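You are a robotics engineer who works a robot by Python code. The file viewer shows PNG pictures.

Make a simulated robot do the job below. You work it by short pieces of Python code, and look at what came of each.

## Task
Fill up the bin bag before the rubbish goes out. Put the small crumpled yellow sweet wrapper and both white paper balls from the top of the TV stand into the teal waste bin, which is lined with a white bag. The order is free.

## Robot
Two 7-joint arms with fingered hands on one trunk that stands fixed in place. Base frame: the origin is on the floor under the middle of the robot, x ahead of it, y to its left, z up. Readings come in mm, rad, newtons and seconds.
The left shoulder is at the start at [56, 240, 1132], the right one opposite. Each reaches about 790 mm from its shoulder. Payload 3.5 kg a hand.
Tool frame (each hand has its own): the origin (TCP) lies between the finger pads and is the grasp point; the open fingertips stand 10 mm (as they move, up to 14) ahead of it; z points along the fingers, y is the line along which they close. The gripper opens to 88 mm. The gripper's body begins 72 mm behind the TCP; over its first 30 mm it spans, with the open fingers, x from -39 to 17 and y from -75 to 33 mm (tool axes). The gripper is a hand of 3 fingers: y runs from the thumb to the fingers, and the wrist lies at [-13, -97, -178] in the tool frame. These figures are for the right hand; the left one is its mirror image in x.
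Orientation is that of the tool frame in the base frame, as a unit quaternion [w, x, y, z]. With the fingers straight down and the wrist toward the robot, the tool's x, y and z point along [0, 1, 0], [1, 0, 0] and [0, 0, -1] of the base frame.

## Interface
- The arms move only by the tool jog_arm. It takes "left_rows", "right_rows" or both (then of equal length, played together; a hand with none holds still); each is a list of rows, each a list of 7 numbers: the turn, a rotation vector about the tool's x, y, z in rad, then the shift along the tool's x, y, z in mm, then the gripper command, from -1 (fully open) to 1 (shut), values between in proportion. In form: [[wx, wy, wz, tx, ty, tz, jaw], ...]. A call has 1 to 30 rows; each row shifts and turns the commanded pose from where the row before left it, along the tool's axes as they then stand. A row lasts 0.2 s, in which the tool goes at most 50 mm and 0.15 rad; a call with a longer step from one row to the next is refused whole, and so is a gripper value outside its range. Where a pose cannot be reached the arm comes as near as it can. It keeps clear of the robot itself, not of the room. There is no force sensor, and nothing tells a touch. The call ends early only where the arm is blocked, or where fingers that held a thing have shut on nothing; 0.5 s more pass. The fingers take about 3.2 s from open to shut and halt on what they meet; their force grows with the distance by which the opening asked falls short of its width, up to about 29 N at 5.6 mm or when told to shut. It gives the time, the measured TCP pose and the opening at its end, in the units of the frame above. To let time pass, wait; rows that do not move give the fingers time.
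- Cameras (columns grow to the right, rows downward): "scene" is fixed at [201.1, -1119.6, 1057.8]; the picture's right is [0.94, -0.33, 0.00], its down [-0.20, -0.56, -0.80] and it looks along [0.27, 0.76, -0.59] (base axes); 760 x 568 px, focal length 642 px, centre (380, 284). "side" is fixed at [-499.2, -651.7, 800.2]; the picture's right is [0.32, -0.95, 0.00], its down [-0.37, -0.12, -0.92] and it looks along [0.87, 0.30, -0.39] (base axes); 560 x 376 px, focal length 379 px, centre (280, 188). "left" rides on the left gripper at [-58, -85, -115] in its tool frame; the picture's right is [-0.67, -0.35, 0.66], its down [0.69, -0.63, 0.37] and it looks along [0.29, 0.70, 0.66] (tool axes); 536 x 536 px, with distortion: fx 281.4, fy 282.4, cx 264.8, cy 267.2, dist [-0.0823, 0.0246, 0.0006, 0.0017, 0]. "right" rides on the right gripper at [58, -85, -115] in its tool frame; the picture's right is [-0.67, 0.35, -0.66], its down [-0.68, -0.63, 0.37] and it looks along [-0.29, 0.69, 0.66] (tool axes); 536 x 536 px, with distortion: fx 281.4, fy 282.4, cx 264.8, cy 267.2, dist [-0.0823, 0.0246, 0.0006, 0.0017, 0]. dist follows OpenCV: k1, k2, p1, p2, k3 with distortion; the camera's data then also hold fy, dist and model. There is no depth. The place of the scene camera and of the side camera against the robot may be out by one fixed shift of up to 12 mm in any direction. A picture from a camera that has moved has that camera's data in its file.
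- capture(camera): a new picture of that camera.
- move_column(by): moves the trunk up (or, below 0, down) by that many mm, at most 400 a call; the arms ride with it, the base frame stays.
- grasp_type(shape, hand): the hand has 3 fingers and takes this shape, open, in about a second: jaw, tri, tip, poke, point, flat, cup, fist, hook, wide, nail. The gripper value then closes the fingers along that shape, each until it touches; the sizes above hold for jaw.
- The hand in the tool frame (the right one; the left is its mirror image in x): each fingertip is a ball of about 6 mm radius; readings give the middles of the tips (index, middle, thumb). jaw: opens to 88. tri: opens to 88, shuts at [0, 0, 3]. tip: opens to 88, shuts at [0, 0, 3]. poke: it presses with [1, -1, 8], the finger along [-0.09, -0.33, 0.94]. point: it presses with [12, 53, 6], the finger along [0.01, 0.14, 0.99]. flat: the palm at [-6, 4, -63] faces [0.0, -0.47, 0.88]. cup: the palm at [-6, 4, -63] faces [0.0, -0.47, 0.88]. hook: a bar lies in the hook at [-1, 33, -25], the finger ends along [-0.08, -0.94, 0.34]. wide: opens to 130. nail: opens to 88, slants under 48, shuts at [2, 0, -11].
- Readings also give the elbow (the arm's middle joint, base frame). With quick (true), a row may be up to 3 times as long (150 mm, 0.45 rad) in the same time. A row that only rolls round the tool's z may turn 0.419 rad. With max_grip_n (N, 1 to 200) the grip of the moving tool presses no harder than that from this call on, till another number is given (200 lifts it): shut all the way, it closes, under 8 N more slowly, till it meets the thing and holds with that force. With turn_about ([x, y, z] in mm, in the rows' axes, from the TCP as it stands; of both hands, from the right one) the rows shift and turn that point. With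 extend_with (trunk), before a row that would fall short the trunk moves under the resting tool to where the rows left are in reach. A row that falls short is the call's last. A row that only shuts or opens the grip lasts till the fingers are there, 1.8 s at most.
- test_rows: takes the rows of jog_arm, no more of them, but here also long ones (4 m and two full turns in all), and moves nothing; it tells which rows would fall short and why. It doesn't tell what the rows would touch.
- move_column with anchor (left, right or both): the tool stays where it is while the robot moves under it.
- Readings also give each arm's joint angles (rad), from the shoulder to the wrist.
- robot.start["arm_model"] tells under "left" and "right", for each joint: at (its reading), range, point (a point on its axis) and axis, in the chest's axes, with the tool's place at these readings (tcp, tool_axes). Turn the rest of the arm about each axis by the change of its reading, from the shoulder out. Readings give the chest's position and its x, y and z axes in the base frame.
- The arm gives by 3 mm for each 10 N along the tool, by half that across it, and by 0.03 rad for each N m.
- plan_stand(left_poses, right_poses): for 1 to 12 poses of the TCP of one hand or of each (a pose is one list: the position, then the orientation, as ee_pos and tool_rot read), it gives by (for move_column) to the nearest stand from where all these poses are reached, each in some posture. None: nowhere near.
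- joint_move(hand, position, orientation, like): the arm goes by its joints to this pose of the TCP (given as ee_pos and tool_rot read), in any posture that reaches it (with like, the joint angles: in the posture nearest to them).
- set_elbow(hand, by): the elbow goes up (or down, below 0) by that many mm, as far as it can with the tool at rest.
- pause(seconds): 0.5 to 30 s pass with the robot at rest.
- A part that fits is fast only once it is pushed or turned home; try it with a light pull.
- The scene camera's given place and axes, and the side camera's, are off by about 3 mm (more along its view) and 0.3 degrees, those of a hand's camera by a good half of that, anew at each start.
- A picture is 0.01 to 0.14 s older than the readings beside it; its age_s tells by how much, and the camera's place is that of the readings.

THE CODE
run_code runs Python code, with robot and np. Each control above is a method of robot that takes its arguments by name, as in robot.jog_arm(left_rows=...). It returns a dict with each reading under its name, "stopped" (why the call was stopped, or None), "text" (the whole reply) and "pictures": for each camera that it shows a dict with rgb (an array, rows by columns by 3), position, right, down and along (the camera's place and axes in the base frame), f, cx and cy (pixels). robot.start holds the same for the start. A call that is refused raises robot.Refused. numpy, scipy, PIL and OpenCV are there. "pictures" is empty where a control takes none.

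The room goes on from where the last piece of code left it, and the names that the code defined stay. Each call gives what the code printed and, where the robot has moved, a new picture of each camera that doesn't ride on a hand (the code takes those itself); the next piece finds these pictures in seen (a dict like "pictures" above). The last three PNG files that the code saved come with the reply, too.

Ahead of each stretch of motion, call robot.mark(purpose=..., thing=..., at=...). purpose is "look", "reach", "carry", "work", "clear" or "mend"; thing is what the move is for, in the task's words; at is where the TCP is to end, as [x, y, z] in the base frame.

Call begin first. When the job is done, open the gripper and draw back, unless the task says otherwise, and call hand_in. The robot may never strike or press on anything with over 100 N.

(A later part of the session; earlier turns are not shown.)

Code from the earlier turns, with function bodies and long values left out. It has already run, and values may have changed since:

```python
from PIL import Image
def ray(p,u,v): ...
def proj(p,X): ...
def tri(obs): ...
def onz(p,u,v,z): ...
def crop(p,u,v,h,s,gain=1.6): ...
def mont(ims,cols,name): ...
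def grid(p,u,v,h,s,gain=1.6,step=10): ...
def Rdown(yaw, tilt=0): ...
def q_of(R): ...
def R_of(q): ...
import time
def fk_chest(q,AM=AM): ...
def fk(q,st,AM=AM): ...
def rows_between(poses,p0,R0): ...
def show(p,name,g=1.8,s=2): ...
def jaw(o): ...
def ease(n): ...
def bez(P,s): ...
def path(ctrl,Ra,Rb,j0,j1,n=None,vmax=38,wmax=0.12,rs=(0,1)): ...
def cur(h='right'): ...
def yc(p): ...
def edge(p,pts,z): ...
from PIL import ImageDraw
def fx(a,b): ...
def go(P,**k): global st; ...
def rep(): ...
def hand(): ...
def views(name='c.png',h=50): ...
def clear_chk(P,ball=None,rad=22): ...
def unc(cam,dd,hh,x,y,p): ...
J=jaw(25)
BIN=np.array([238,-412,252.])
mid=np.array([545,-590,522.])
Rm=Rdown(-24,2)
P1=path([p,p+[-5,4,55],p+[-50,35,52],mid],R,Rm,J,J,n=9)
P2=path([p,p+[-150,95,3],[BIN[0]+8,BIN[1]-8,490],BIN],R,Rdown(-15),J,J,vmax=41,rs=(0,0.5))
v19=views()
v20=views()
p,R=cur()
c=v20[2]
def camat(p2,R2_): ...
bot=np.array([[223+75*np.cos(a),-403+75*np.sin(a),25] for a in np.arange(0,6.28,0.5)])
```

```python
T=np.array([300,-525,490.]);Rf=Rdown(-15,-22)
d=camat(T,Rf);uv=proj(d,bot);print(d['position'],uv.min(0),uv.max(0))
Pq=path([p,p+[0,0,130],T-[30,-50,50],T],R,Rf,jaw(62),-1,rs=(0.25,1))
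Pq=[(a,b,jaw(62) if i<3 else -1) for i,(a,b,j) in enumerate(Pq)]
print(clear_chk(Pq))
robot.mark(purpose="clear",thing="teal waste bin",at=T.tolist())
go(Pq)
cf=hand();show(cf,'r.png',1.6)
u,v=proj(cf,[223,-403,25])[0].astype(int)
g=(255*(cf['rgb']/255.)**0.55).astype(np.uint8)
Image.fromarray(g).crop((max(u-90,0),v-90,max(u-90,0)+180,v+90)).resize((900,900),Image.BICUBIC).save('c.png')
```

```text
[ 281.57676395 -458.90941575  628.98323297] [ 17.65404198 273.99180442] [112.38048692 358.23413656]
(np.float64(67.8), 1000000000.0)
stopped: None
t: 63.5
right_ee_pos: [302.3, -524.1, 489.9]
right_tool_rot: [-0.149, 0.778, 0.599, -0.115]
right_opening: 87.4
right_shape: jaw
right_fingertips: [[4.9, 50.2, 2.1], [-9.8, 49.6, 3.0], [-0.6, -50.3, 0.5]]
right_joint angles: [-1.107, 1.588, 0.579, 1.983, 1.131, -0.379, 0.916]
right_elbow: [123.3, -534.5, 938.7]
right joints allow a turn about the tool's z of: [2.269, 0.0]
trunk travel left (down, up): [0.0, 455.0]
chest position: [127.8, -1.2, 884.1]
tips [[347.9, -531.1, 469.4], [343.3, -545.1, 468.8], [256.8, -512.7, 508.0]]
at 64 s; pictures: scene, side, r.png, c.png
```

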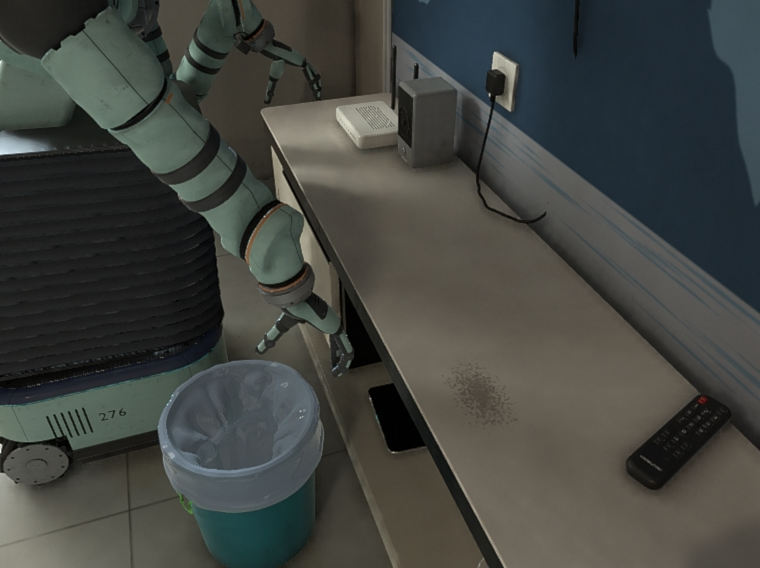

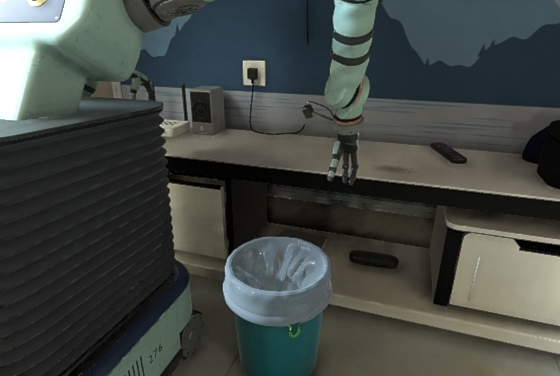

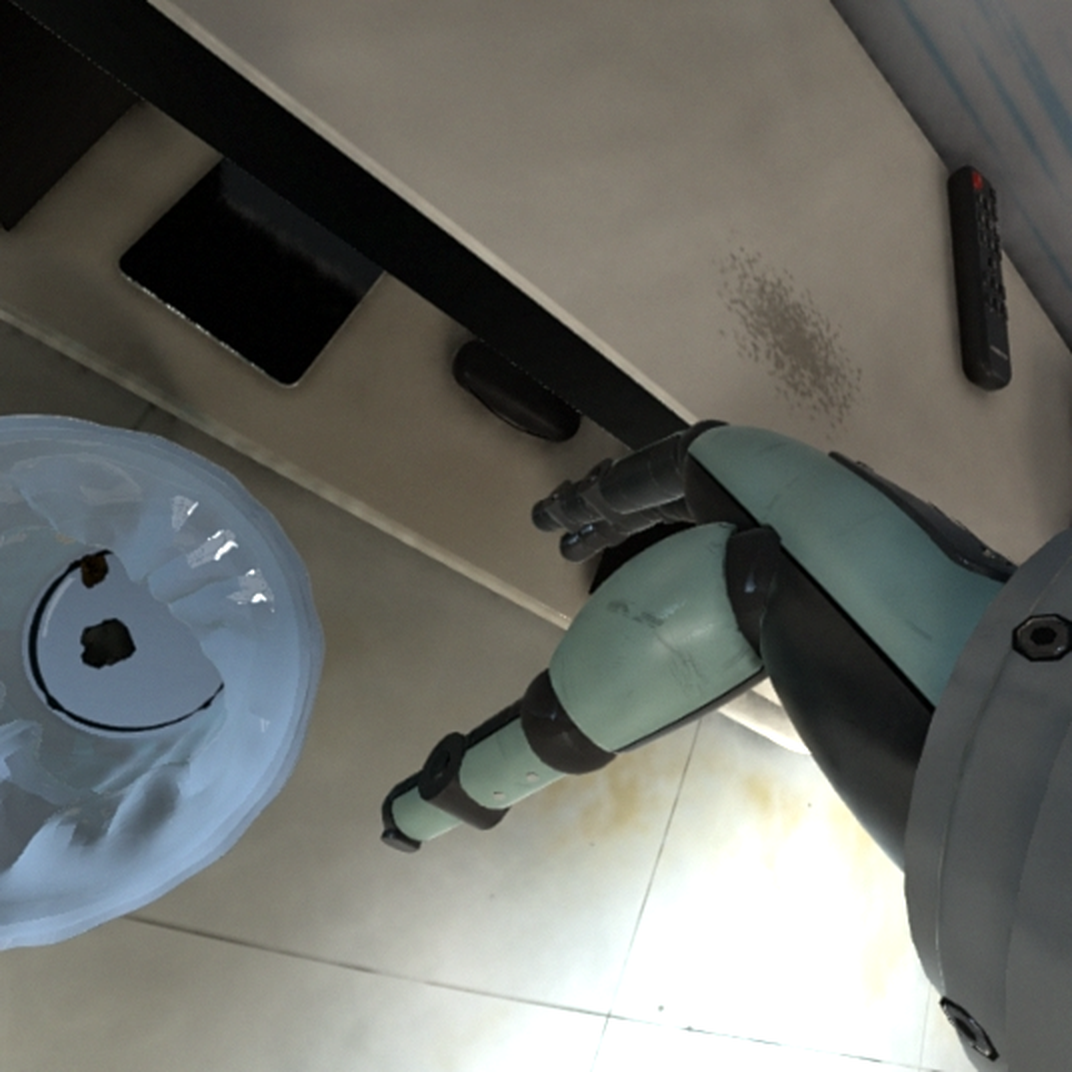

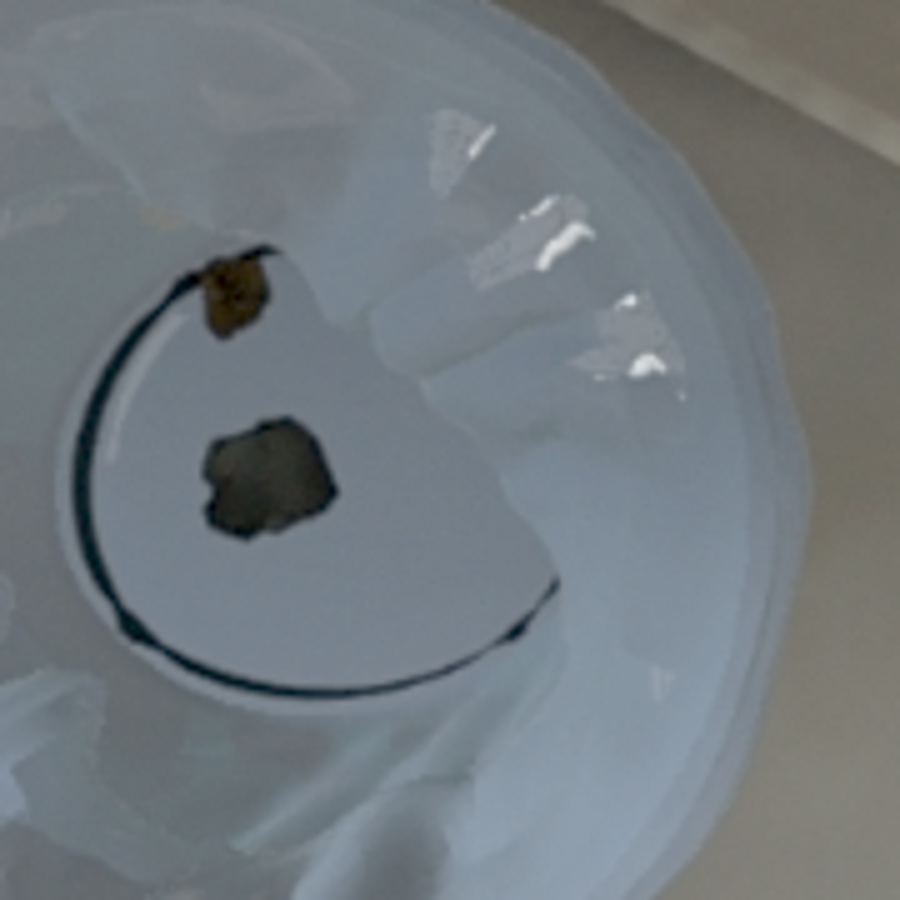

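```python
A=onz(cf,107/2,643/2,32);Wf=onz(cf,94/2,571/2,25);Bq=onz(v20[2],326/2,679/2,32)
print('ball now',A.round(0),'wrapper',Wf.round(0),'ball before',Bq.round(0))
print('ball before -> this view',proj(cf,Bq)*2,' ball now -> view before',proj(v20[2],A)*2, proj(v20[2],Wf)*2)
st=robot.pause(seconds=1.0)
cf2=hand()
ims=[]
for cam in (v20[2],cf,cf2):
    im=Image.fromarray((255*(cam['rgb']/255.)**0.6).astype(np.uint8)).crop((0,230,220,450)).resize((660,660),Image.BICUBIC);d=ImageDraw.Draw(im)
    for X,col in((A,'red'),(Bq,'lime'),(Wf,'yellow')):
        u,v=proj(cam,X)[0];x,y=u*3,(v-230)*3;d.ellipse([x-5,y-5,x+5,y+5],outline=col)
    ims.append(im)
mont(ims,3,'c.png')
```

```text
ball now [ 208. -389.   32.] wrapper [ 258. -349.   25.] ball before [ 283. -441.   32.]
ball before -> this view [[208.01487792 592.7627513 ]]  ball now -> view before [[182.98590022 776.0684774 ]] [[150.78603641 655.23648125]]
at 65 s; pictures: scene, side, c.png
```

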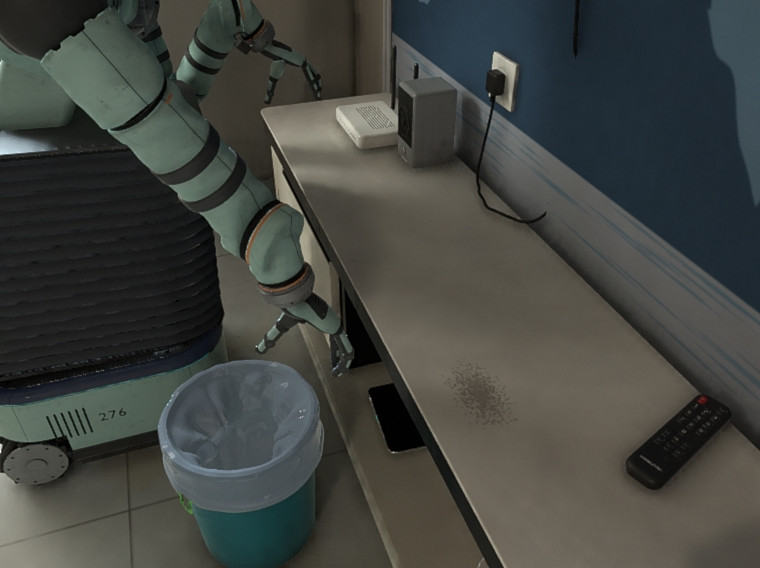

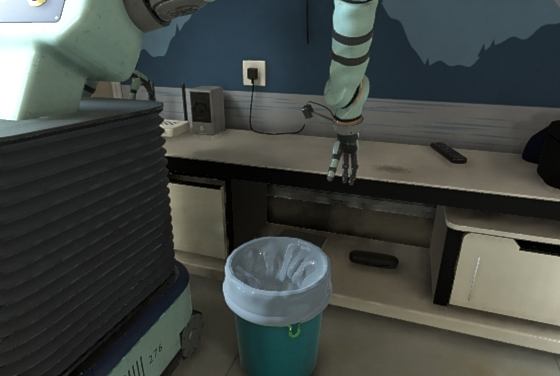

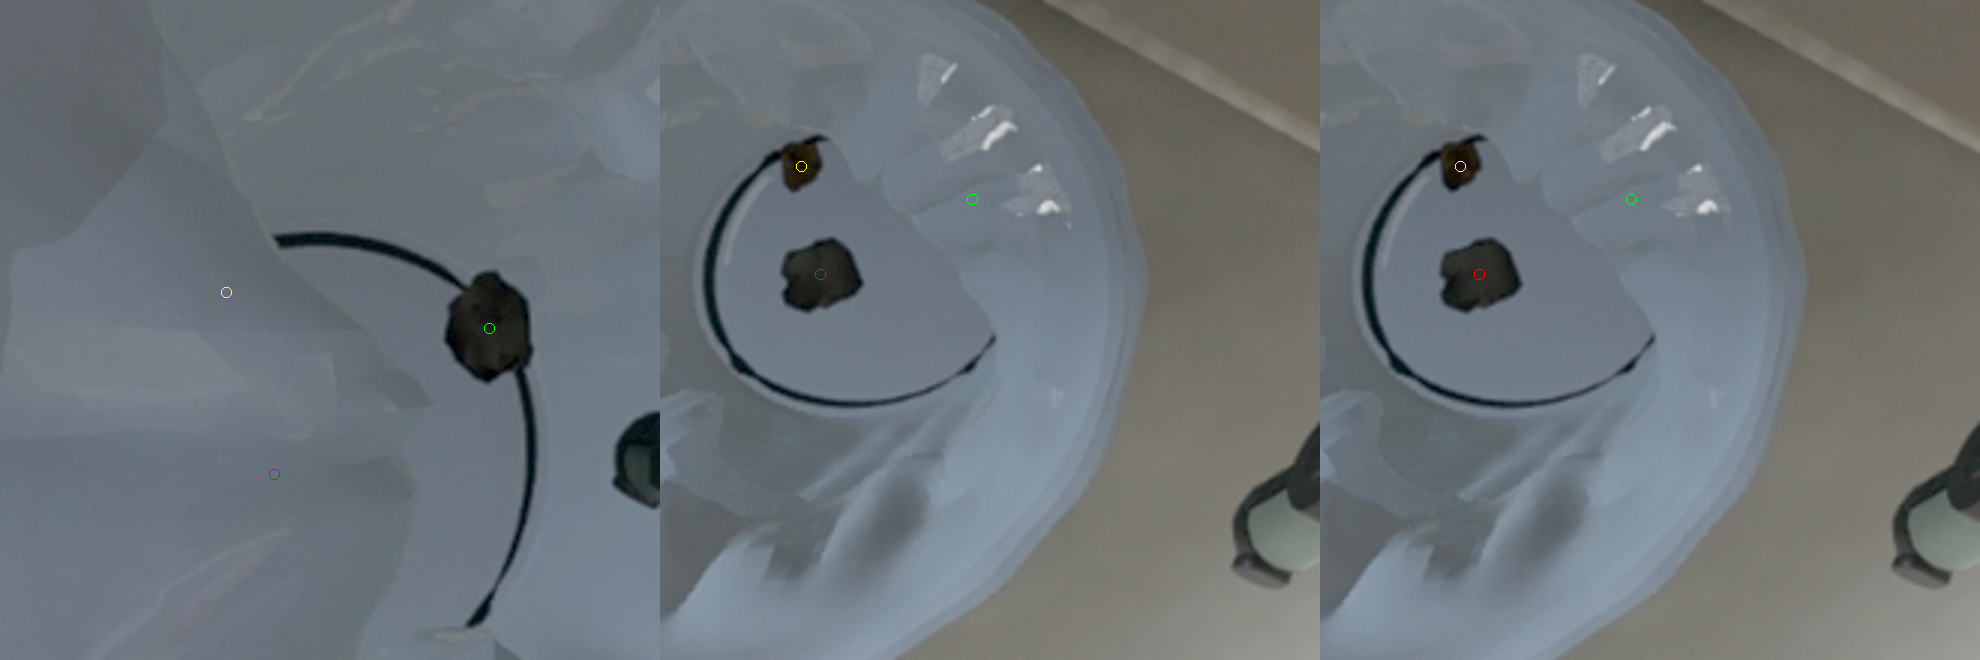

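Request:
hand_in()

```text
Handed in.
```

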